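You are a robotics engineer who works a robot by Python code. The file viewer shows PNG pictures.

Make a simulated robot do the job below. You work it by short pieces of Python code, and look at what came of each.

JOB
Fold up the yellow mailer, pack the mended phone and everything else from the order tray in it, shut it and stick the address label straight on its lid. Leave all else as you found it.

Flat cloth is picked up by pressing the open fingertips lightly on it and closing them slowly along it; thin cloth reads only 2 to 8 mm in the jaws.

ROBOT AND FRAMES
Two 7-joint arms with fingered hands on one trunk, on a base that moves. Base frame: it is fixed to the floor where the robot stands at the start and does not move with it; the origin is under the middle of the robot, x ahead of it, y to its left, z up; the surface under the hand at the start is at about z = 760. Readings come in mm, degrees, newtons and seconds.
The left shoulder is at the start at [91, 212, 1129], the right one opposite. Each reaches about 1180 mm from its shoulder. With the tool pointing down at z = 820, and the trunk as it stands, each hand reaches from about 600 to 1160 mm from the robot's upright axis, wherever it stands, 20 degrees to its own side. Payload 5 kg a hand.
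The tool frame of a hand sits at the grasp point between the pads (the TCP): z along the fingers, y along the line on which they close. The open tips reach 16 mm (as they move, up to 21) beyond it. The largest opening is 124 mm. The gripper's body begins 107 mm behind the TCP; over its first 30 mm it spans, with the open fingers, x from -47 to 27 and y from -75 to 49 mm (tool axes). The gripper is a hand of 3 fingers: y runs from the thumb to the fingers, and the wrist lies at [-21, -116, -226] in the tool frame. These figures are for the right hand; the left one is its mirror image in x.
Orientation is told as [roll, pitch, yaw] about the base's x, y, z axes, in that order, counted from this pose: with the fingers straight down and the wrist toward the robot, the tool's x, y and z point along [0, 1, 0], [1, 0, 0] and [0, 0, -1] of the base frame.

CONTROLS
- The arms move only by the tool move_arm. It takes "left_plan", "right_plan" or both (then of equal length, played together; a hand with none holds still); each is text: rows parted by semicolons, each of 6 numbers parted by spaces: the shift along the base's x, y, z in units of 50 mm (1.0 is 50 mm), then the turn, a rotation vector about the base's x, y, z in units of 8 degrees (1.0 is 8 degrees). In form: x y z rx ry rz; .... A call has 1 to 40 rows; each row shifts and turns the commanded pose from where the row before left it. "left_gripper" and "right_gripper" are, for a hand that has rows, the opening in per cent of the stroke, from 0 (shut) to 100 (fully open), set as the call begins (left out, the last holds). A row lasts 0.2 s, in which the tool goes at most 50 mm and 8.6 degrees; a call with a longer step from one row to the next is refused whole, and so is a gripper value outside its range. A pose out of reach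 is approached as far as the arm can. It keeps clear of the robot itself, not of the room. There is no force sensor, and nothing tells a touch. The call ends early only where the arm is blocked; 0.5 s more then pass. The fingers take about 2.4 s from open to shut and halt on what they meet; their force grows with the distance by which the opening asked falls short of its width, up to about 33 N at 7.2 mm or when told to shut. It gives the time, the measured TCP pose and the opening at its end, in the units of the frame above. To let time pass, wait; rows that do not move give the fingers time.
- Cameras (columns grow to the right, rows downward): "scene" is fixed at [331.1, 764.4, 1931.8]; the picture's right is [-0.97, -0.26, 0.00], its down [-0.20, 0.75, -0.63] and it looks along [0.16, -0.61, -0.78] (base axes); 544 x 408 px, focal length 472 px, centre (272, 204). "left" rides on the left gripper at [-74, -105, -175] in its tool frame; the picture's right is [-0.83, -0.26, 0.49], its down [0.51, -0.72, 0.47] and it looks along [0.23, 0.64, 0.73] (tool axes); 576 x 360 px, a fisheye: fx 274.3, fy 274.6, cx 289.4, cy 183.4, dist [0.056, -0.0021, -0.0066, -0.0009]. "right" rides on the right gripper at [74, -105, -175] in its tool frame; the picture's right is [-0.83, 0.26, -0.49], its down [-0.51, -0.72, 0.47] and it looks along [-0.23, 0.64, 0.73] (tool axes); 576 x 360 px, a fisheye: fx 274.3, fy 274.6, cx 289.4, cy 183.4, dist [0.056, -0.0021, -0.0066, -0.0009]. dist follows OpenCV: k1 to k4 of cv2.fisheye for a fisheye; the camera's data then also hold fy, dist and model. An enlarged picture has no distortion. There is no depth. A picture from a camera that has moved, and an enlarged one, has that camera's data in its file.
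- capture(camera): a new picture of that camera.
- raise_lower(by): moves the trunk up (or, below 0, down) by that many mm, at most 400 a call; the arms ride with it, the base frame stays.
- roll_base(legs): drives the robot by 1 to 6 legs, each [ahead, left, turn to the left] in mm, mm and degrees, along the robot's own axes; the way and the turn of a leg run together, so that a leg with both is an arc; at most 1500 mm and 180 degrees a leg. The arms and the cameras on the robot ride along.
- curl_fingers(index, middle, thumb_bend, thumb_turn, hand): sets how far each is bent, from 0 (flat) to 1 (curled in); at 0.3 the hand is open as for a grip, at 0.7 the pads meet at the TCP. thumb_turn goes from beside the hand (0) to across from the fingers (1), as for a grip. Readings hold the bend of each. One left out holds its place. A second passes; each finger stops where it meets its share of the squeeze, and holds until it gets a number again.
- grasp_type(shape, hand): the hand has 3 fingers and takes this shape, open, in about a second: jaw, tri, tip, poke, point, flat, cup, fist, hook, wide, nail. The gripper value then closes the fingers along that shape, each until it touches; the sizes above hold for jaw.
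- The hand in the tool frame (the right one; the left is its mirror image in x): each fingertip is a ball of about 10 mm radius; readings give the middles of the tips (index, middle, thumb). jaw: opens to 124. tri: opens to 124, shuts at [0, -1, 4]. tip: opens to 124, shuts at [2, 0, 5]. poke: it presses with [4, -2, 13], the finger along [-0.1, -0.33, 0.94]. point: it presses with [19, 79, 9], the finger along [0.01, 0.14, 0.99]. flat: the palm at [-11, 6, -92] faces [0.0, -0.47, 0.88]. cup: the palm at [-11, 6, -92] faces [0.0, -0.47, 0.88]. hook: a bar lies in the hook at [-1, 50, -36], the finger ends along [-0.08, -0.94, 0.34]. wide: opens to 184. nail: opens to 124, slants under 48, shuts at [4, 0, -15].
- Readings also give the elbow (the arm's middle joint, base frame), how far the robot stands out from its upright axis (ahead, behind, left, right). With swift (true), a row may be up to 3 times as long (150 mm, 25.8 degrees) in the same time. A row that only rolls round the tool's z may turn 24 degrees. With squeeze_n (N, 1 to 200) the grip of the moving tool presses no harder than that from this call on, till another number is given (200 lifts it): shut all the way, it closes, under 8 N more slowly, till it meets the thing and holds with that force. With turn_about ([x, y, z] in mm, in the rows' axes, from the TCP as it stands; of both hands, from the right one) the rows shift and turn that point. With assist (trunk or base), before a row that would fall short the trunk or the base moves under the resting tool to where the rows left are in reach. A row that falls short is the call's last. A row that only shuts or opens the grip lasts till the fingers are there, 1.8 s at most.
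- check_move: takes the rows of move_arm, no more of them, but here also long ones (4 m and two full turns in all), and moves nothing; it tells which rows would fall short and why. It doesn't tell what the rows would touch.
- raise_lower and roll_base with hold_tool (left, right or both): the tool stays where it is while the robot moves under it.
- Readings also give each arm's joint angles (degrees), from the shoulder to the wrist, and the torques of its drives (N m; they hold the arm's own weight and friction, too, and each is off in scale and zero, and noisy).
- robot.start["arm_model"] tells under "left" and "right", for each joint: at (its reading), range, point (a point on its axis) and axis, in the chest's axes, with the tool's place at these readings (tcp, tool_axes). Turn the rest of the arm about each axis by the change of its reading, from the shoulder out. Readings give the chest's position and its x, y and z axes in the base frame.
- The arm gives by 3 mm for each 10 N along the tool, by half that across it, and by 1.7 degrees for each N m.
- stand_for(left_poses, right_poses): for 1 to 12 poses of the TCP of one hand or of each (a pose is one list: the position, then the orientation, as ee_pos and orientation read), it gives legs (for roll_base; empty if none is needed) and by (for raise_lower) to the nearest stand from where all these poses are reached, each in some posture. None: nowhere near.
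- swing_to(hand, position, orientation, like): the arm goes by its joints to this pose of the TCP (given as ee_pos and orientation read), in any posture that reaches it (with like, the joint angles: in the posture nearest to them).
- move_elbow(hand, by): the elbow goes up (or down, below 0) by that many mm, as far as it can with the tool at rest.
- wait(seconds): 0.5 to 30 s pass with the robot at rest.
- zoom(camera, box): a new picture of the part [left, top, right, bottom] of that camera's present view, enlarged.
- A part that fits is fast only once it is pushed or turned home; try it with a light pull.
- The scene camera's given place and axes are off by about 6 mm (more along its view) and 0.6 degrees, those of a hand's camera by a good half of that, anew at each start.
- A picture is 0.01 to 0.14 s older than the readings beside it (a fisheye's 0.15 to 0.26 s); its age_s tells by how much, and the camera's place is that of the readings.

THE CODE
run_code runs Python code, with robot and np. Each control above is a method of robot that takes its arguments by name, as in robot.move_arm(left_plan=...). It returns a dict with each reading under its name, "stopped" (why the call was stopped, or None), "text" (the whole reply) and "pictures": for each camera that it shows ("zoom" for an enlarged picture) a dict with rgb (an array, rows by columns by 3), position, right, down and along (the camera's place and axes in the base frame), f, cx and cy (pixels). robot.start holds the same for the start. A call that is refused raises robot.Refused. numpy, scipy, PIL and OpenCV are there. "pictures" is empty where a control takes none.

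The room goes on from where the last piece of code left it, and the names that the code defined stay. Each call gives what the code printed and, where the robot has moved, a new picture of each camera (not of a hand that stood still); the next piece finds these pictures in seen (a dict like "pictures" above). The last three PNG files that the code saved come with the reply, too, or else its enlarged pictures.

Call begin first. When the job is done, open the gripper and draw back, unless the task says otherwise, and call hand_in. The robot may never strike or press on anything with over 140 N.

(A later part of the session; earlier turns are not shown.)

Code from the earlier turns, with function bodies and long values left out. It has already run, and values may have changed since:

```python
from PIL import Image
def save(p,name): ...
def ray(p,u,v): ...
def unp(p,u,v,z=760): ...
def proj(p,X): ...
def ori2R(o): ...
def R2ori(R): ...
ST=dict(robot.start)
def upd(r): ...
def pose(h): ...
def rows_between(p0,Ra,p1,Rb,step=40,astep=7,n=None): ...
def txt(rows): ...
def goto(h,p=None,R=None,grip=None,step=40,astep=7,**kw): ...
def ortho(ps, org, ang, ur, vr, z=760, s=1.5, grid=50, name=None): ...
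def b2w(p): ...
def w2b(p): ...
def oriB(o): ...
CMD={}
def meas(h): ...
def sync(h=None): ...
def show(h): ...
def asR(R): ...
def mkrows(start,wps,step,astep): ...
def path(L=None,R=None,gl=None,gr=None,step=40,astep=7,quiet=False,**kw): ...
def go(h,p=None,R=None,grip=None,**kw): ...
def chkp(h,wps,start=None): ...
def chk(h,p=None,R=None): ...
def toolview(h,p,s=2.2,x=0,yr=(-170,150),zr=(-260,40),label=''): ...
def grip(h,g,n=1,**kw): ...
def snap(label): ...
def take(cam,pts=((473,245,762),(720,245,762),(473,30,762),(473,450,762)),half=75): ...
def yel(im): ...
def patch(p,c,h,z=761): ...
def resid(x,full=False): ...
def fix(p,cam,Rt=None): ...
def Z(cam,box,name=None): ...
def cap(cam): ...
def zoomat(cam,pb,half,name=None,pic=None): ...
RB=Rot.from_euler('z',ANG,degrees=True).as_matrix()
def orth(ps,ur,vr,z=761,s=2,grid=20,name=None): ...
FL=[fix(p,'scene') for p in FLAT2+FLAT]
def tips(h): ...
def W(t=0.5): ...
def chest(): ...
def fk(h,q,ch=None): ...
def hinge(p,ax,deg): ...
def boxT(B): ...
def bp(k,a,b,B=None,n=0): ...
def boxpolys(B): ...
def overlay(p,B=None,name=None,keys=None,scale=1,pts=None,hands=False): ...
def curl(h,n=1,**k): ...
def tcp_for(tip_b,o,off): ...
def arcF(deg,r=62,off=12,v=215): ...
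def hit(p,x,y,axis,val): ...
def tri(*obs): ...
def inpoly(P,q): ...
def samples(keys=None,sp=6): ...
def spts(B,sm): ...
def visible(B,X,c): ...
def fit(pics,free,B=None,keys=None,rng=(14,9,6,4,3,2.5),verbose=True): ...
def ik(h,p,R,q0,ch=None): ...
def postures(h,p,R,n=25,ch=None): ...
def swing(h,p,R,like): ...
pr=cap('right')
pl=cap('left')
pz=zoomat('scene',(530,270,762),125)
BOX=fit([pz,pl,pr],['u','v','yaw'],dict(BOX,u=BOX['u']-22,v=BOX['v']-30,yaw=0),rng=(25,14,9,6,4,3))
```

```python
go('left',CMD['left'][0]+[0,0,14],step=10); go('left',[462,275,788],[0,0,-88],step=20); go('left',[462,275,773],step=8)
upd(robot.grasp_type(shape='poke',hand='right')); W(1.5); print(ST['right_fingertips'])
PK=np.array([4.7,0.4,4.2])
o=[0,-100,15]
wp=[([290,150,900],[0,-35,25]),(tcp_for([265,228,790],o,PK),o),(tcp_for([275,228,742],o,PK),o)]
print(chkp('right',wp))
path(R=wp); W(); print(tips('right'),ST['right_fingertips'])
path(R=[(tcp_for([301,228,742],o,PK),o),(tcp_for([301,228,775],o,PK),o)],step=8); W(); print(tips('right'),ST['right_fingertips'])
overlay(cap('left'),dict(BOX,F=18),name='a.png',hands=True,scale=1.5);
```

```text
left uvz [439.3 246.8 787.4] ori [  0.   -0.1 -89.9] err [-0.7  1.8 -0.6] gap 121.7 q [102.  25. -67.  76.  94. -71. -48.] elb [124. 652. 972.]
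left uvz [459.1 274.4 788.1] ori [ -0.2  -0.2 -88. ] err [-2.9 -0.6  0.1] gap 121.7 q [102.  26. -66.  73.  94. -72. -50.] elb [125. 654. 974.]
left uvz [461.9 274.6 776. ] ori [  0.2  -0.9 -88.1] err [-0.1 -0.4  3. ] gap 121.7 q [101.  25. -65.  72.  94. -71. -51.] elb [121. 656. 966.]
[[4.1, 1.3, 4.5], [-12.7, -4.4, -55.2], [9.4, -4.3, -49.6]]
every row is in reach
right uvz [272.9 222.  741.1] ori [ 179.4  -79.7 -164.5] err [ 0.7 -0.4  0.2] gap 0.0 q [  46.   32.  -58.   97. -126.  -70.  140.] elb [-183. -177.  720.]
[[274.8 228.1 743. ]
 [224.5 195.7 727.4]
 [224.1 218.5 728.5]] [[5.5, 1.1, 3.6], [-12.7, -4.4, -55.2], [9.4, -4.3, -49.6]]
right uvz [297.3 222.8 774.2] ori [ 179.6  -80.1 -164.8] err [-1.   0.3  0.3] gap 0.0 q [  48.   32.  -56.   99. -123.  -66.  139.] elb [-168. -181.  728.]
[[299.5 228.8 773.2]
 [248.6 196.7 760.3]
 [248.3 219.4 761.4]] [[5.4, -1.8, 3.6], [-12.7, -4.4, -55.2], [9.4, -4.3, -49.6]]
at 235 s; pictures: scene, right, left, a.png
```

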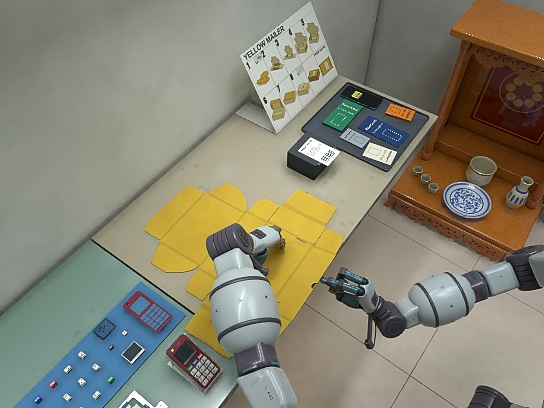

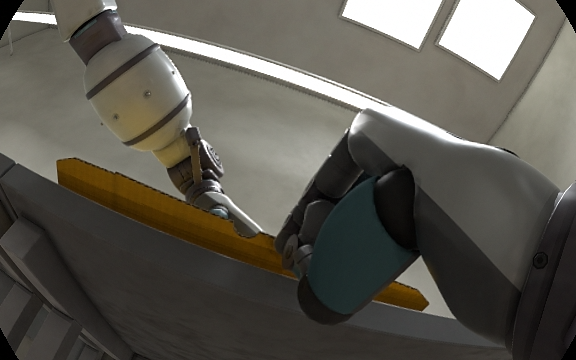

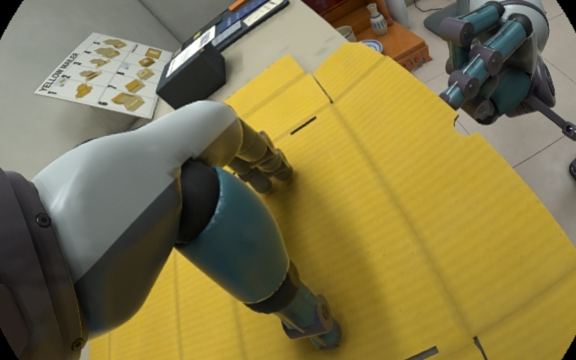

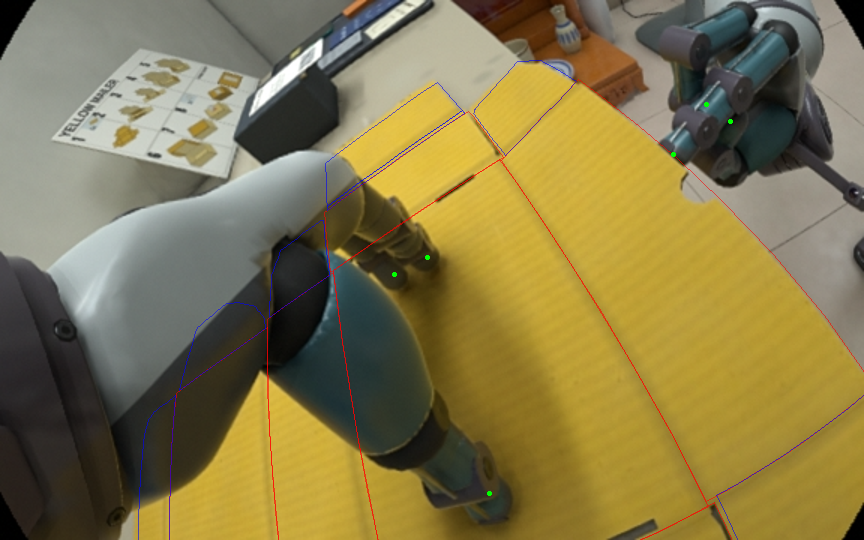

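```python
def arcF(deg,r=62,off=12,b=-35): return bp('F',-78-r,b,dict(BOX,F=deg),n=-off)
def pk(p,o,n=None): return (tcp_for(p,o,PK),o) if n is None else (tcp_for(p,o,PK),o,n)
wp=[pk([312,229,779],[0,-100,15])]+[pk(arcF(d),[0,pt,15]) for d,pt in((40,-88),(50,-80),(60,-73),(75,-66),(90,-60))]
print(chkp('right',wp))
path(R=wp,step=10,astep=5); W(); print(tips('right'),ST['right_fingertips'])
def look(free,B=None,cams=('scene','left','right'),c=(470,270,790),half=110,name='a.png',keys=None,rng=(14,9,6,4,3,2.5),okeys=None,hz=None):
    global BOX,PICS
    PICS=[zoomat('scene',c,half) if k=='scene' else (cap(k) if hz is None else zoomat(k,c,hz)) for k in cams]
    if free: BOX=fit(PICS,free,B or BOX,keys=keys,rng=rng)
    elif B: BOX=B
    if name: Image.fromarray(np.hstack([overlay(p,scale=450/p['rgb'].shape[0],keys=okeys)[:449] for p in PICS])).save(name)
look(['u','v','yaw','F'],dict(BOX,F=88),name='a.png')
go('right',*pk([325,229,835],[0,-60,15]),step=10); W(1)
look(['u','v','yaw','F'],dict(BOX,F=60),name='b.png',rng=(30,20,12,8,5,3))
```

```text
every row is in reach
right uvz [365.5 224.  824.5] ori [  0.4 -59.9  14.6] err [-2.2  1.3 -0.1] gap 0.0 q [ 53.  37. -47. 121. -45. -42.  78.] elb [-133. -214.  760.]
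[[367.3 229.5 823.2]
 [320.6 198.6 848.6]
 [320.6 219.7 846.4]] [[4.9, 0.2, 3.5], [-12.7, -4.4, -55.2], [7.6, -3.6, -49.3]]
fit {'u': 462.8, 'v': 266.2, 'yaw': 2.0, 'F': 84.8} n 1241 med 0.76
right uvz [322.2 224.9 837. ] ori [  0.3 -59.9  14.7] err [-0.3  1.4  0.2] gap 0.0 q [ 50.  38. -46. 127. -45. -45.  75.] elb [-157. -224.  759.]
fit {'u': 464.0, 'v': 267.4, 'yaw': 1.5, 'F': 55.1} n 1293 med 0.78
at 244 s; pictures: scene, right, left
```

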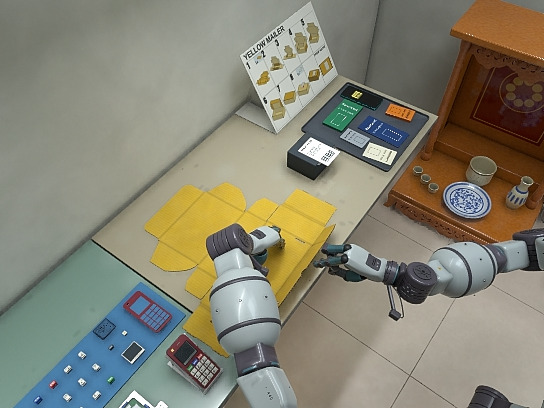

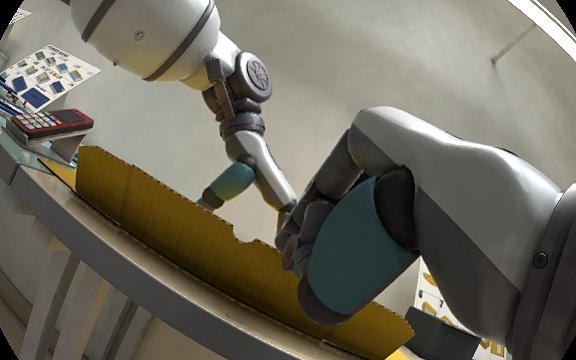

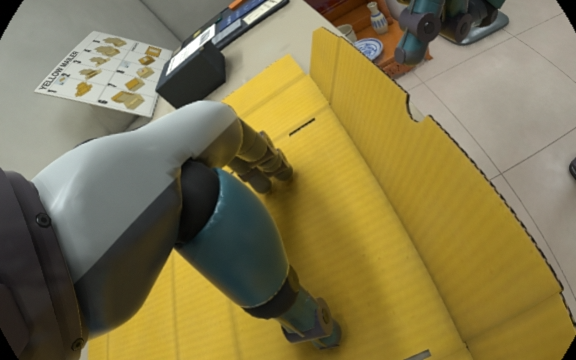

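```python
def look(free,B=None,cams=('scene','left','right'),c=(470,270,790),half=110,name='a.png',keys=None,rng=(14,9,6,4,3,2.5),okeys=None,hz=None):
    global BOX,PICS
    PICS=[zoomat('scene',c,half) if k=='scene' else (cap(k) if hz is None else zoomat(k,c,hz)) for k in cams]
    if free: BOX=fit(PICS,free,B or BOX,keys=keys,rng=rng)
    elif B: BOX=B
    if name: Image.fromarray(np.hstack([overlay(p,scale=408/p['rgb'].shape[0],keys=okeys)[:407] for p in PICS])).save(name)
go('left',CMD['left'][0]+[0,0,12],step=10); go('left',[478,275,786],[0,0,-88],step=20); go('left',[478,275,772],step=8)
wp=[pk(arcF(d,r=64),[0,pt,15]) for d,pt in((60,-60),(75,-60),(90,-58),(105,-52),(115,-48),(124,-45))]
path(R=wp,step=10,astep=5); W(); print(tips('right'),ST['right_fingertips'])
look(['u','v','yaw','F'],dict(BOX,F=120),name='a.png')
path(R=[pk(arcF(d,r=64),[0,pt,15]) for d,pt in((105,-52),(90,-58),(70,-60))],step=15); W(1)
look(['u','v','yaw','F'],dict(BOX,F=88),name='b.png',rng=(20,12,8,5,3))
```

```text
left uvz [461.5 274.4 785. ] ori [  0.   -0.2 -88. ] err [-0.5 -0.6  0. ] gap 115.9 q [102.  25. -65.  72.  94. -72. -50.] elb [124. 652. 975.]
left uvz [476.4 274.3 786. ] ori [ -0.   -0.1 -88.2] err [-1.6 -0.7  0. ] gap 115.9 q [103.  24. -66.  69.  96. -72. -52.] elb [131. 644. 981.]
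left uvz [476.8 274.4 776. ] ori [  0.2  -1.1 -88.2] err [-1.2 -0.6  4. ] gap 115.1 q [102.  24. -66.  68.  96. -71. -54.] elb [126. 643. 972.]
right uvz [411.  225.3 824.5] ori [ -0.1 -45.2  15. ] err [ 0.1 -0.3  1.2] gap 0.0 q [ 67.  38. -52. 119. -16. -51.  64.] elb [ -54. -220.  812.]
[[414.6 229.9 822.2]
 [373.4 202.3 860.2]
 [371.8 224.1 857.2]] [[3.5, 1.8, 4.8], [-12.7, -4.4, -55.2], [8.8, -3.6, -50.3]]
fit {'u': 465.1, 'v': 266.2, 'yaw': 1.7, 'F': 123.3} n 1126 med 0.68
right uvz [351.7 223.6 819.8] ori [  0.5 -59.8  14.8] err [-0.9  1.2  1.2] gap 0.0 q [ 51.  37. -46. 122. -46. -41.  77.] elb [-148. -213.  757.]
fit {'u': 464.9, 'v': 266.4, 'yaw': 1.6, 'F': 86.6} n 1238 med 0.77
at 257 s; pictures: scene, right, left, a.png, b.png
```

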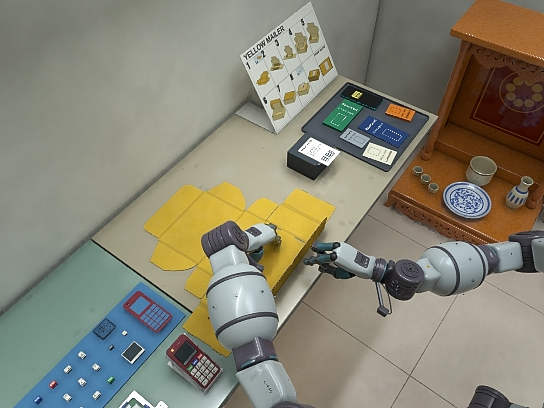

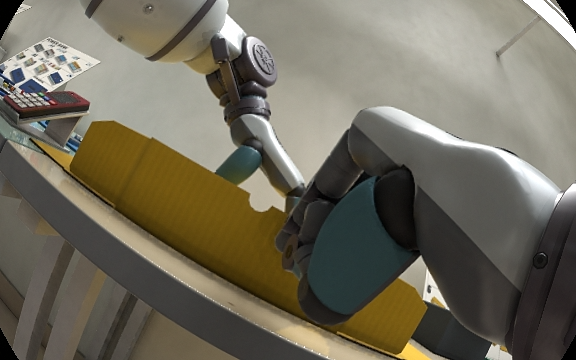

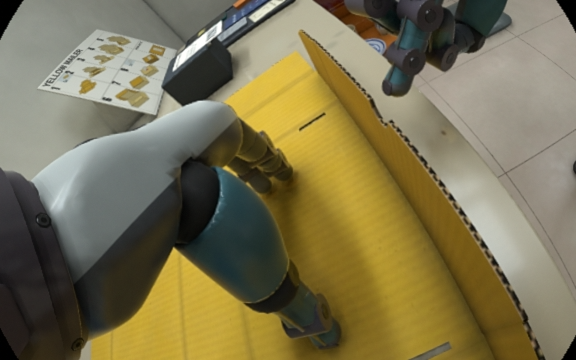

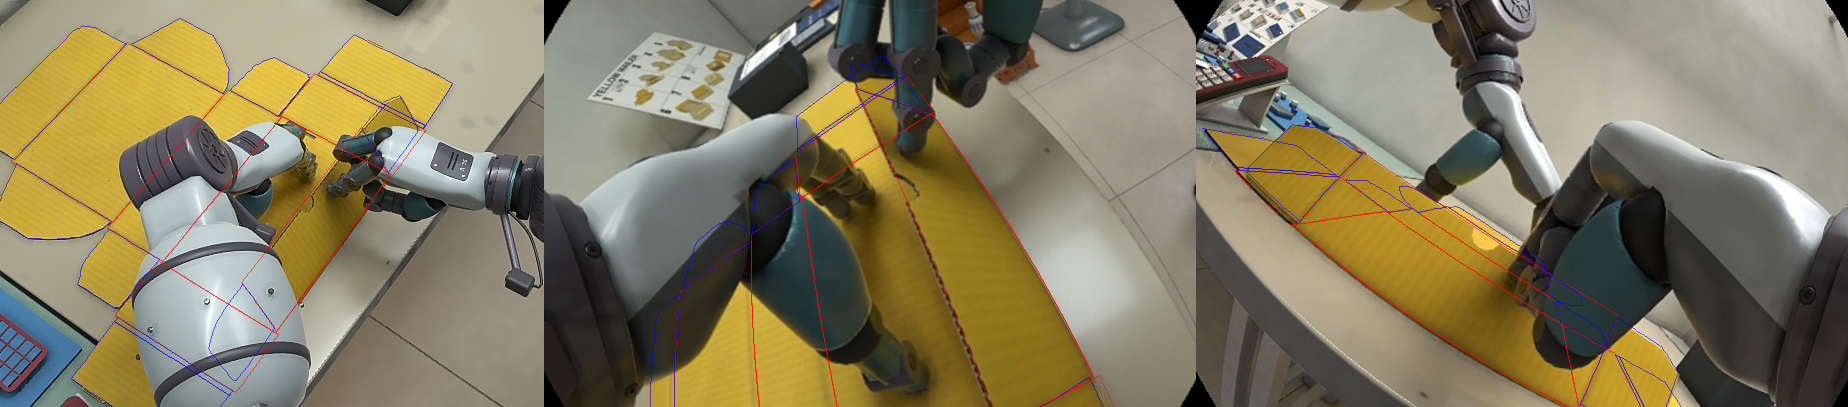

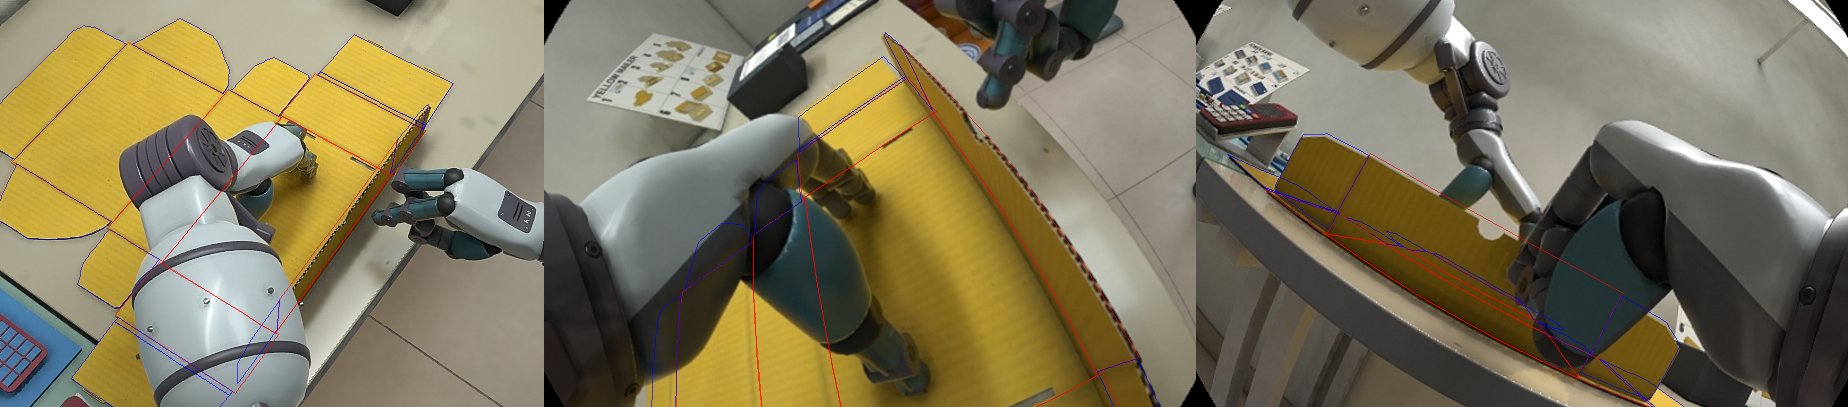

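```python
W(5); look(['u','v','yaw','F'],name=None)
wp=[pk(arcF(d,r=64),[0,pt,15]) for d,pt in((90,-58),(105,-52),(115,-48),(128,-45))]
path(R=wp,step=10,astep=5); W(); 
look(['u','v','yaw','F'],dict(BOX,F=127),name=None)
path(R=[pk(arcF(d,r=64),[0,pt,15]) for d,pt in((105,-52),(90,-58),(70,-60))],step=15); W(1)
look(['u','v','yaw','F'],dict(BOX,F=89),name=None)
W(20); look(['u','v','yaw','F'],name=None)
```

```text
fit {'u': 464.9, 'v': 266.3, 'yaw': 1.7, 'F': 85.3} n 1212 med 0.73
right uvz [413.6 225.  821.1] ori [ -0.1 -45.   15. ] err [-2.4  0.5 -0.2] gap 0.0 q [ 67.  38. -52. 118. -16. -50.  64.] elb [ -52. -219.  813.]
fit {'u': 465.1, 'v': 266.1, 'yaw': 1.7, 'F': 124.6} n 1027 med 0.63
right uvz [353.5 220.8 817.4] ori [  0.1 -60.1  14.9] err [ 1.  -1.5 -1.2] gap 0.0 q [ 51.  37. -46. 122. -46. -41.  78.] elb [-146. -215.  758.]
fit {'u': 462.7, 'v': 267.5, 'yaw': 1.3, 'F': 94.4} n 1227 med 0.68
fit {'u': 462.3, 'v': 267.3, 'yaw': 1.4, 'F': 94.4} n 1217 med 0.72
at 292 s; pictures: scene, left, 385_zoom.png, 390_zoom.png, 394_zoom.png
```

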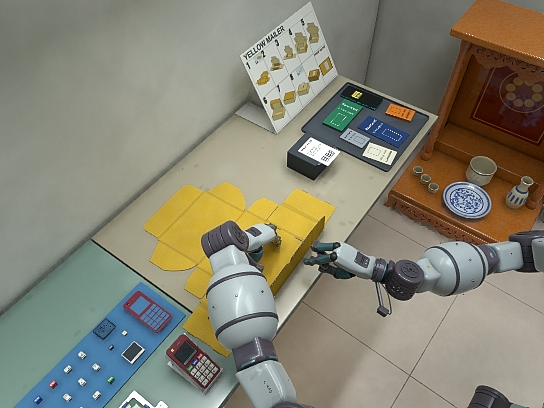

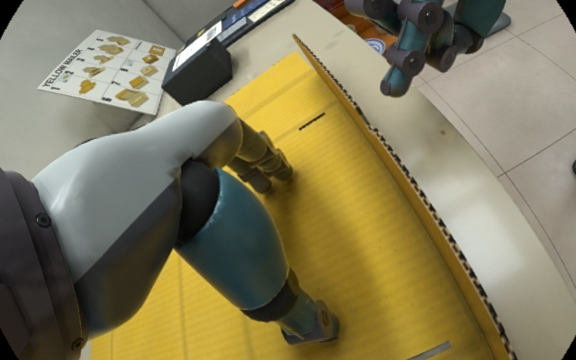

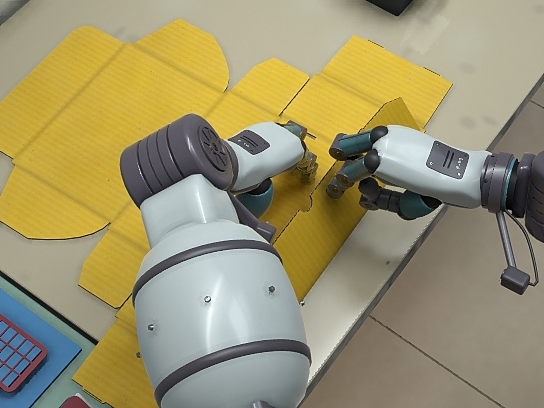

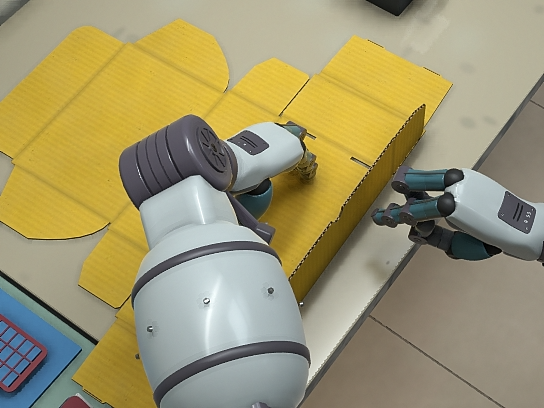

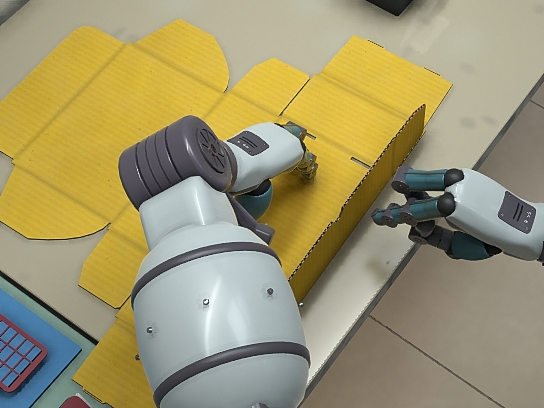

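```python
go('left',CMD['left'][0]+[0,0,30],step=10); go('left',[470,330,930],[0,0,-60],grip=100)
path(R=[([300,150,900],[0,-40,15]),([400,100,950],[0,-5,15])]); W()
look(['u','v','yaw','F','eFL','eFR'],c=(400,270,800),half=90,hz=100)
```

```text
left uvz [476.3 277.3 802.4] ori [ -0.1  -0.1 -88.2] err [-1.7  2.3  0.4] gap 121.2 q [103.  24. -65.  69.  95. -73. -52.] elb [131. 644. 986.]
left uvz [470.3 330.9 931.7] ori [  0.1   0.3 -59.9] err [0.3 0.9 1.7] gap 121.2 q [110.  35. -65.  85.  86. -70. -15.] elb [ 110.  724. 1048.]
right uvz [402.4  97.9 951. ] ori [-0.1 -4.8 14.9] err [ 2.4 -2.1  1. ] gap 0.0 q [ 95.  46. -48. 113.  52. -83.  38.] elb [  34. -274.  981.]
fit {'u': 463.1, 'v': 265.2, 'yaw': 1.5, 'F': 92.9, 'eFL': -4.4, 'eFR': -0.8} n 1008 med 0.64
at 299 s; pictures: scene, right, left, a.png
```

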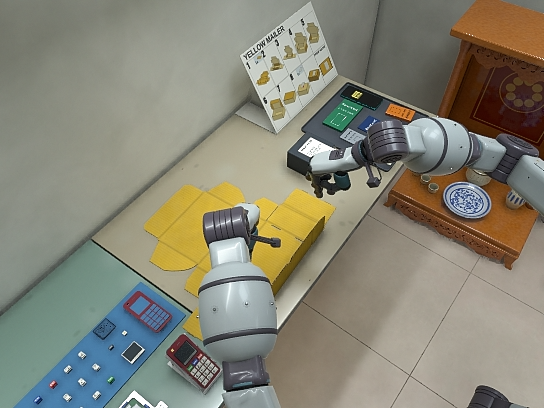

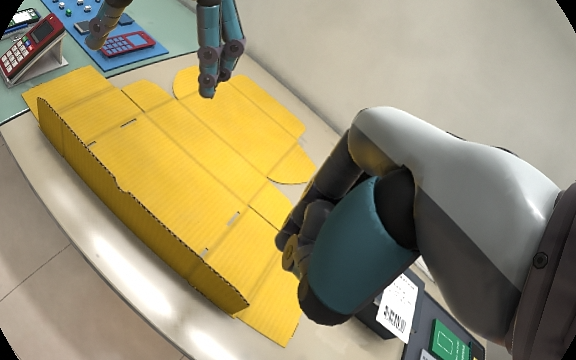

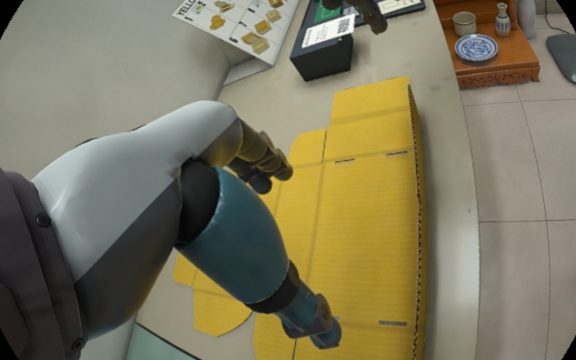

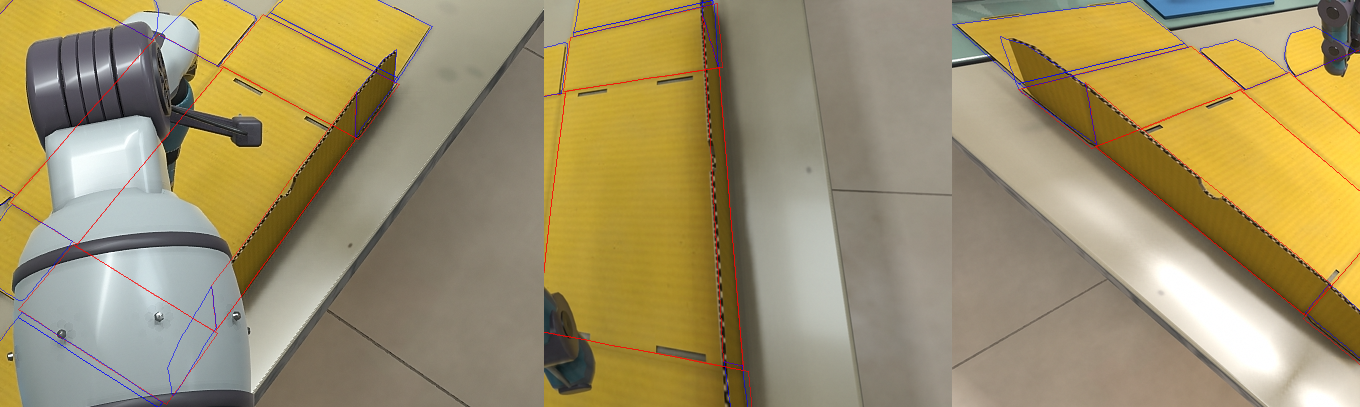

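```python
BOX.update(eFL=0,eFR=0)
upd(robot.grasp_type(shape='nail',hand='right')); grip('right',33,6); W(); print(ST['right_fingertips'],ST['right_finger_gap'])
curl('right',2,index=0.2,middle=0.2); print(ST['right_fingertips'],ST['right_bend'])
print(chk('right',[450,-30,850],[0,0,80]),chk('right',[450,-10,760],[20,0,80]))
```

```text
[[3.6, 29.7, -14.6], [-13.2, -3.7, -57.3], [3.0, -30.8, -16.2]] 40.8
[[10.1, 71.1, 0.8], [-14.8, 61.3, -2.7], [3.0, -30.8, -16.2]] [0.33, 0.39, 0.5, 1.0]
every row is in reach every row is in reach
at 307 s; pictures: scene, right
```

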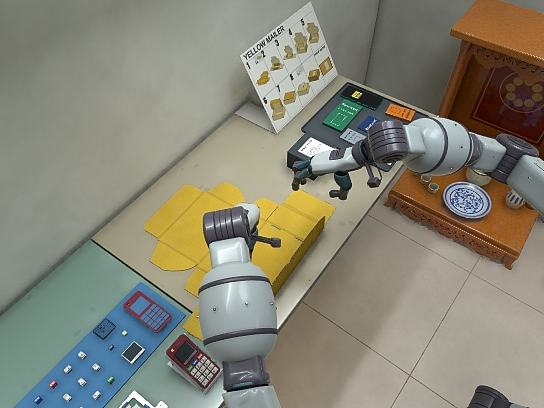

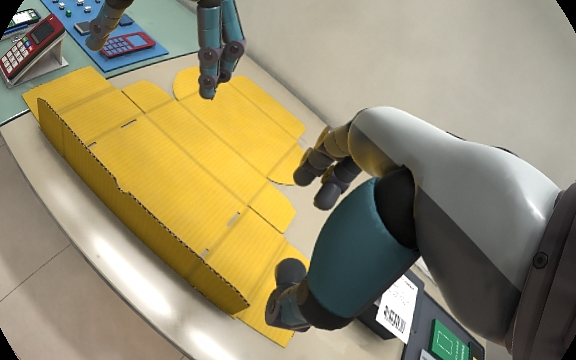

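```python
curl('right',3,index=1,middle=1); print(ST['right_fingertips'],ST['right_bend'])
TN=np.array(ST['right_fingertips'][2])
path(L=[([478,290,830],[0,0,-80]),([478,290,785],None)]); go('left',[478,290,773],step=8)
o=[0,0,85]; e=bp('IR',-10,-285.5); print(e)
go('right',tcp_for([e[0],e[1]-25,860],o,TN),o); go('right',tcp_for([e[0],e[1]-25,780],o,TN),o,step=20); W(); print(tips('right')[2])
for z in (774,771,769,767):
    go('right',tcp_for([e[0],e[1]-25,z],o,TN),o,quiet=True); W(); print(z,tips('right')[2],meas('right')[0]-CMD['right'][0],ST['right_fingertips'][2],np.array(ST['right_joint torques']))
Image.fromarray(np.hstack([overlay(zoomat('right',tips('right')[2],35),hands=True),overlay(zoomat('scene',tips('right')[2],45),hands=True,scale=576/408)])).save('a.png')
```

```text
[[6.2, -19.7, -48.0], [-14.1, -8.9, -69.1], [3.0, -31.6, -16.6]] [0.91, 1.0, 0.49, 1.0]
left uvz [477.4 290.9 786.1] ori [ -0.1   0.1 -80.1] err [-0.6  0.9  1.1] gap 121.2 q [102.  27. -67.  73.  92. -68. -43.] elb [122. 665. 977.]
left uvz [478.3 288.6 776.2] ori [  0.2  -0.6 -80. ] err [ 0.3 -1.4  3.2] gap 120.5 q [102.  27. -66.  73.  92. -67. -44.] elb [119. 665. 971.]
[460.6 -20.5 760.8]
right uvz [468.  -13.3 840.9] ori [-0.2 -0.2 85.1] err [ 1.7  0.9 -2.5] gap 44.1 q [ 97.  41. -48.  71.  96. -87. -63.] elb [  60. -243.  977.]
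right uvz [468.4 -14.4 764.7] ori [-0.2 -0.2 85.1] err [ 2.1 -0.2  1.3] gap 44.1 q [ 92.  40. -49.  68.  95. -83. -67.] elb [  51. -234.  946.]
[462.8 -45.9 781.1]
774 [462.2 -45.5 774.2] [1.6 0.  0.3] [3.0, -31.6, -16.6] [41.8  9.9 14.1  7.6  1.1  0.   0.1]
771 [461.3 -44.3 772.4] [0.7 1.2 1.5] [3.0, -31.6, -16.6] [42.2 10.8 14.5  7.7  1.  -0.1  0.1]
769 [461.9 -44.  770.5] [1.7 0.4 1.4] [3.5, -30.6, -16.8] [39.9 10.3 13.4  7.2  0.7 -0.   0.2]
767 [461.3 -43.4 771.4] [1.1 1.  4.2] [3.5, -30.6, -16.8] [39.1 11.3 13.2  7.   0.7  0.1  0.1]
at 324 s; pictures: scene, right, left, a.png
```

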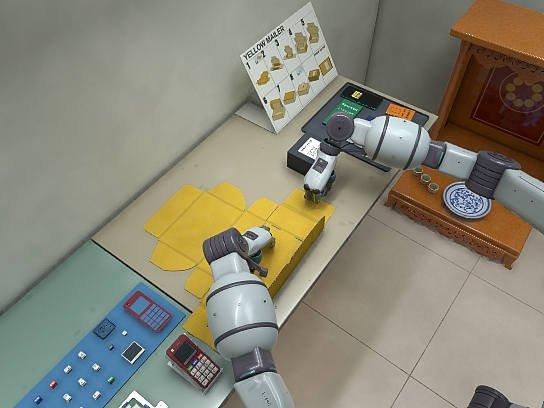

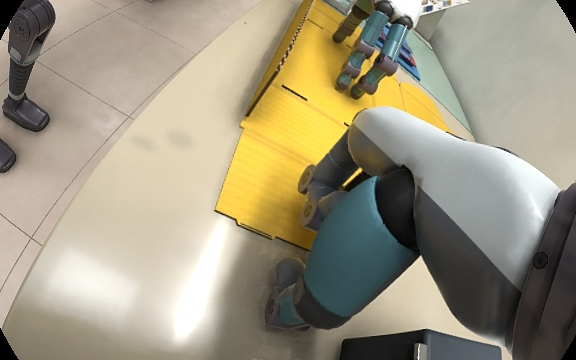

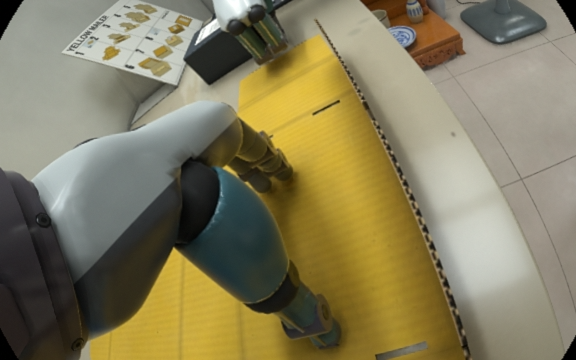

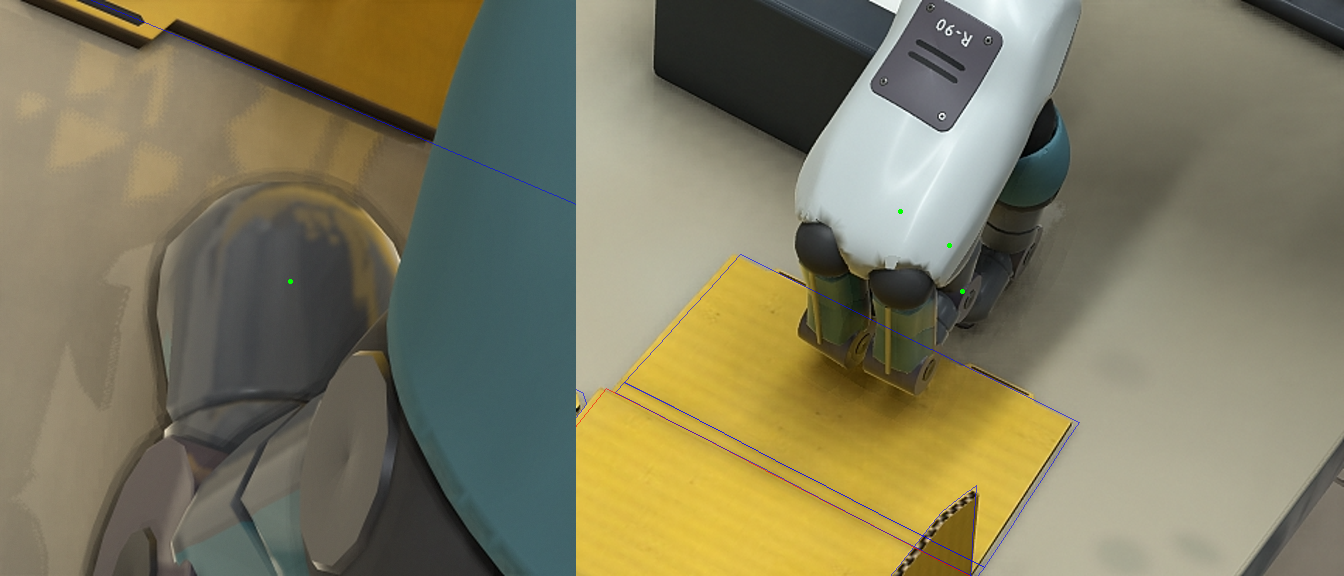

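```python
ims=[]
for dv in (-10,-4,2):
    go('right',tcp_for([e[0],e[1]+dv,768.5],o,TN),o,step=3,quiet=True); W(); print(dv,tips('right')[2],meas('right')[0]-CMD['right'][0],ST['right_fingertips'][2],np.array(ST['right_joint torques']))
    ims.append(overlay(zoomat('right',tips('right')[2]+[-15,0,0],45),hands=True))
Image.fromarray(np.hstack(ims)).save('a.png')
```

```text
-10 [462.  -30.5 771.6] [0.5 0.2 2.6] [2.1, -31.8, -17.1] [39.4  9.2 13.   7.   0.9 -0.2  0.2]
-4 [462.5 -25.2 772.1] [ 1.1 -0.5  3. ] [2.1, -31.8, -17.1] [38.7  8.2 13.   8.   1.2  0.5  0.1]
2 [461.2 -22.  770.7] [ 0.9 -2.   2.9] [3.1, -33.2, -15.8] [38.6  5.  11.6  8.9  1.8  0.7  0.2]
at 328 s; pictures: scene, right, a.png
```

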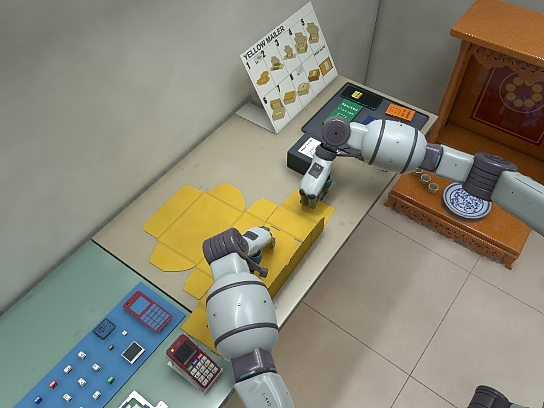

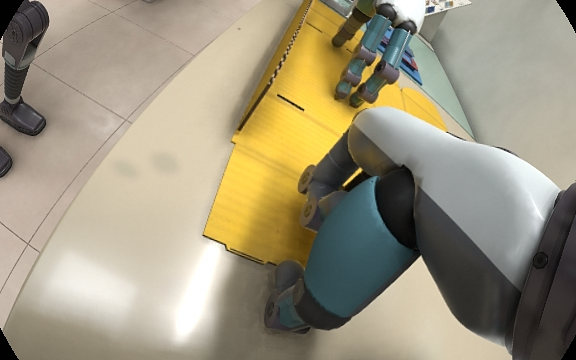

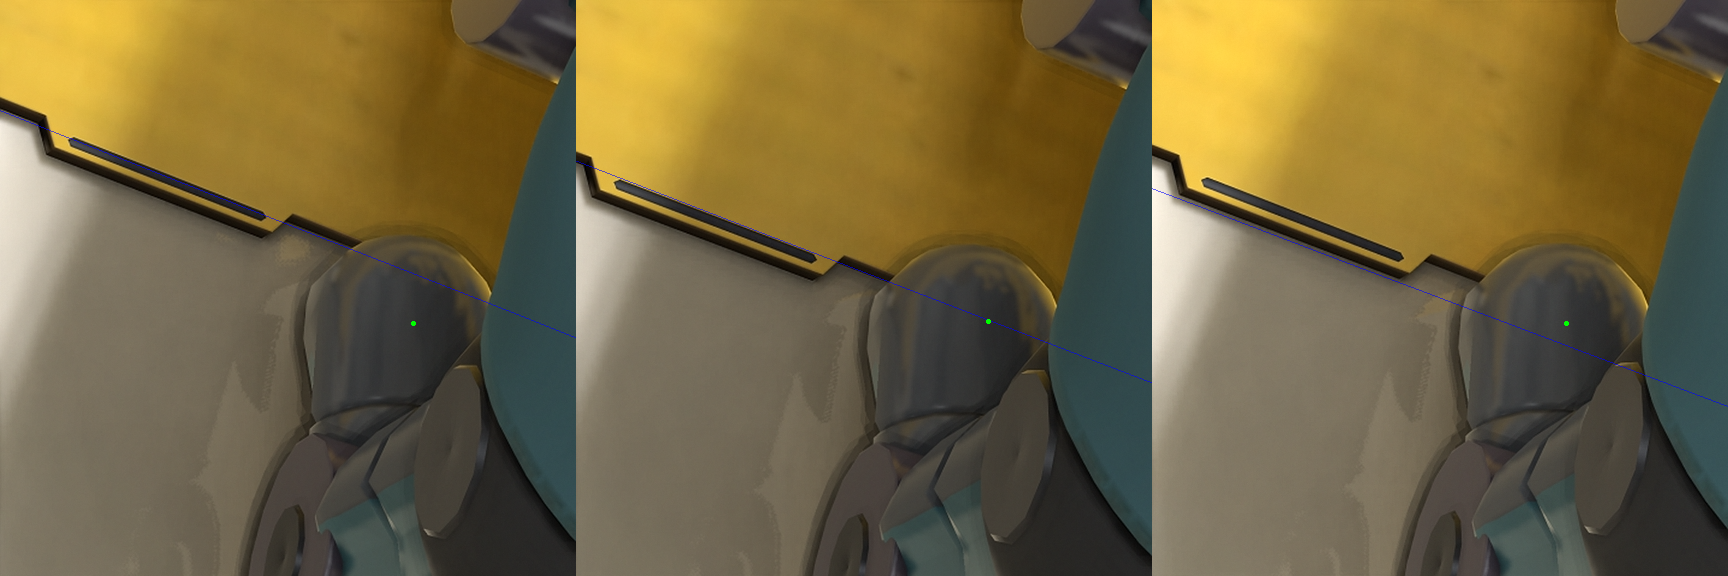

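```python
ims=[]
for dv,z in ((3,776),(5,783),(8,792)):
    go('right',tcp_for([e[0],e[1]+dv,z],o,TN),o,step=3,quiet=True); W(); print(dv,tips('right')[2],meas('right')[0]-CMD['right'][0],ST['right_fingertips'][2],np.array(ST['right_joint torques']))
    ims.append(overlay(zoomat('right',tips('right')[2]+[-15,0,0],45),hands=True))
Image.fromarray(np.hstack(ims)).save('a.png')
```

```text
3 [460.8 -20.  773.7] [ 0.4 -0.9 -1.4] [3.1, -33.2, -15.8] [41.2  6.3 14.8  8.7  1.8  0.4  0.3]
5 [459.4 -17.8 781.5] [-1.1 -0.7 -0.6] [3.1, -33.2, -15.8] [42.3  6.7 14.7  8.6  1.7  0.7  0.1]
8 [460.7 -15.7 789.6] [ 0.3 -1.6 -1.5] [3.1, -33.2, -15.8] [43.   6.1 13.7  9.1  1.6  0.2  0.3]
at 333 s; pictures: scene, right, a.png
```

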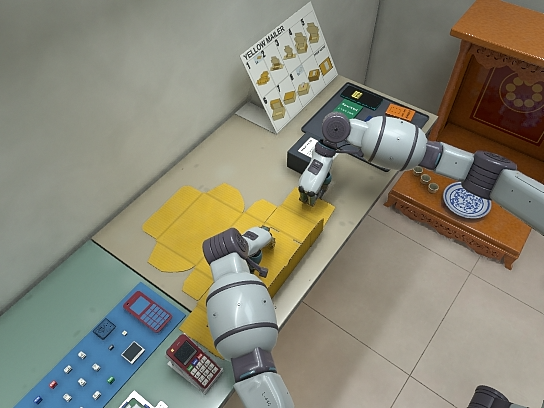

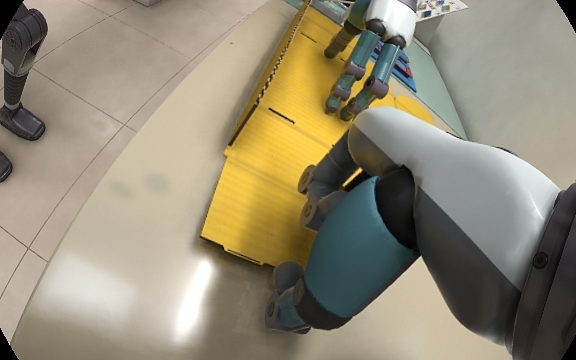

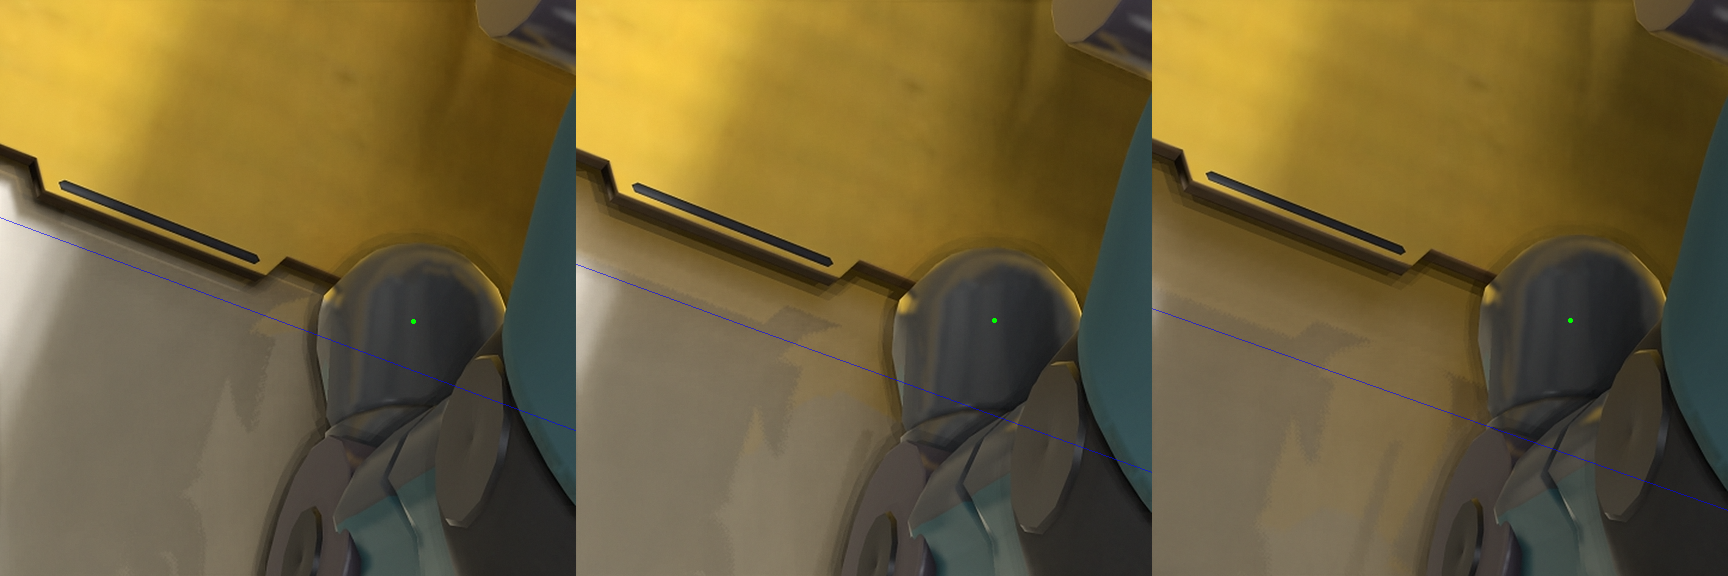

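```python
look(['u','v','yaw','SR','IR'],dict(BOX,v=BOX['v']+5,SR=3,IR=6),name=None)
def pI(side,deg,a=-10,dr=0,off=0):
    s=1 if side=='L' else -1
    B=dict(BOX,**{'S'+side:0,'t'+side:deg/2,'I'+side:deg/2})
    return bp('I'+side,a,s*(285.5+dr),B,n=-off)
t0=tips('right')[2]; print(t0,bp('IR',-10,-285.5))
wp=[(tcp_for(pI('R',d)+[0,-3,9-dz],o,TN),o) for d,dz in((25,0),(35,1),(45,3))]
path(R=wp,step=4); W(); print(tips('right')[2])
look(['u','v','yaw','SR','IR'],dict(BOX,SR=0,tR=22,IR=22),c=(460,60,790),half=70)
```

```text
fit {'u': 465.9, 'v': 275.8, 'yaw': 1.0, 'SR': 0.6, 'IR': 13.9} n 1622 med 0.74
[460.7 -15.7 789.6] [460.9  -7.4 781.1]
right uvz [467.5  42.2 806.9] ori [-0.1 -0.1 85.1] err [ 1.2  0.8 -0. ] gap 44.2 q [ 95.  38. -50.  73.  94. -83. -60.] elb [  68. -222.  955.]
[462.   10.8 822.9]
fit {'u': 464.9, 'v': 277.0, 'yaw': 0.9, 'SR': -0.1, 'IR': 12.6} n 1050 med 0.8
at 336 s; pictures: scene, right, a.png
```

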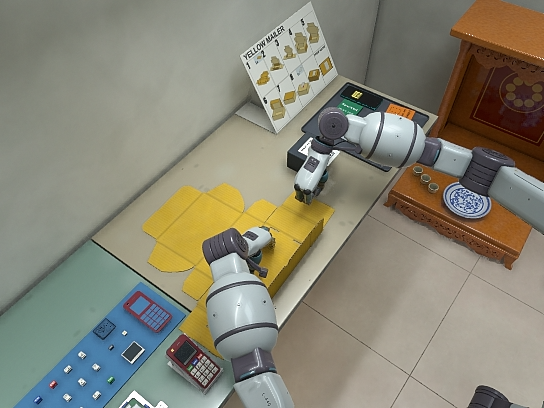

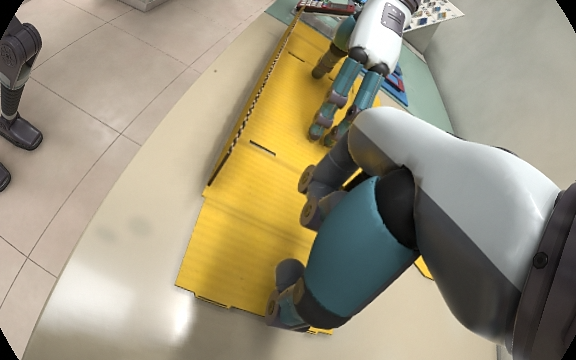

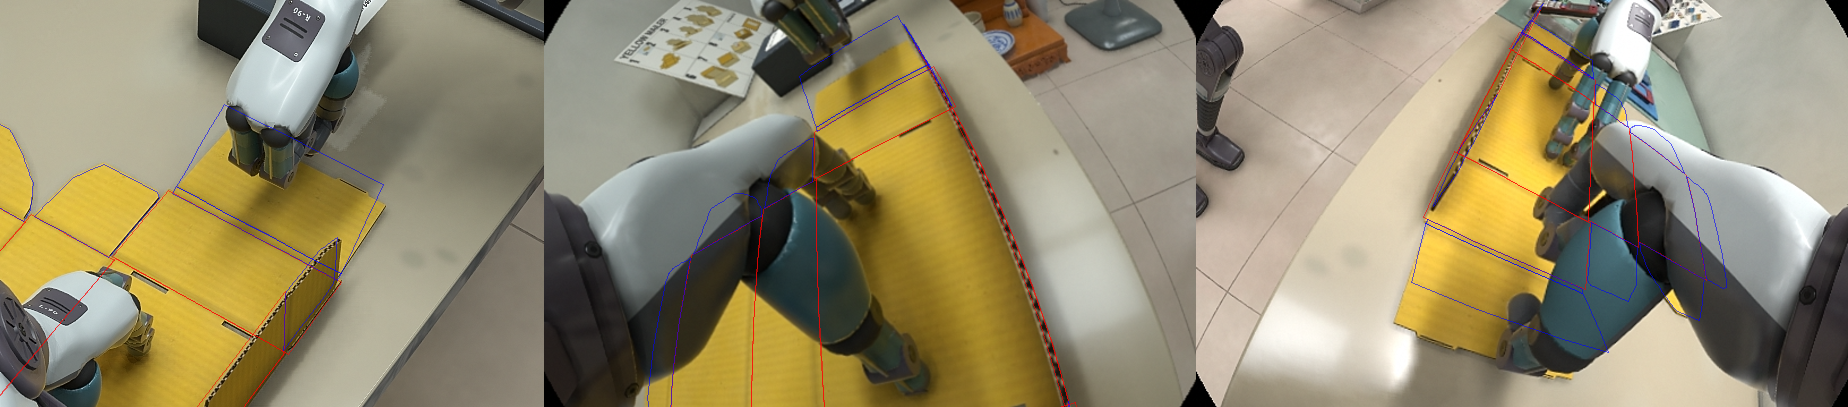

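```python
BOX.update(SR=0,tR=0,IR=0)
path(L=[(CMD['left'][0]+[0,0,40],None),([480,420,980],[0,0,-30])],R=[(CMD['right'][0]+[0,0,60],None),([420,80,950],[0,0,30])],step=25)
upd(robot.grasp_type(shape='jaw',hand='right')); grip('right',50,5)
go('left',[400,650,1000],[0,0,-20])
look(['u','v','yaw','F','IR'],name='a.png',c=(500,300,780),half=130)
o1=orth(FL,(340,560),(480,700),s=2); o2=orth(zoomat('scene',(450,580,780),60),(340,560),(480,700),s=2); o3=orth(zoomat('left',(450,580,780),80),(340,560),(480,700),s=2)
Image.fromarray(np.hstack([o1,o2,o3])).save('b.png')
```

```text
left uvz [480.2 419.9 980.6] ori [ -0.1   0.1 -29.9] err [ 0.2 -0.1  0.6] gap 121.7 q [114.  43. -66.  92.  73. -72.  17.] elb [  74.  775. 1078.]
right uvz [422.1  81.  950.1] ori [-0.1  0.  29.7] err [2.1 1.  0.1] gap 44.2 q [100.  47. -50. 104.  66. -78.  18.] elb [  38. -280. 1002.]
left uvz [ 398.3  650.2 1001.1] ori [  0.2   0.  -19.9] err [-1.7  0.2  1.1] gap 121.7 q [110.  66. -60. 101.  80. -72.  12.] elb [ -78.  903. 1090.]
fit {'u': 465.1, 'v': 275.1, 'yaw': 1.0, 'F': 91.6, 'IR': 0.7} n 2722 med 0.87
at 344 s; pictures: scene, right, left, a.png, b.png
```

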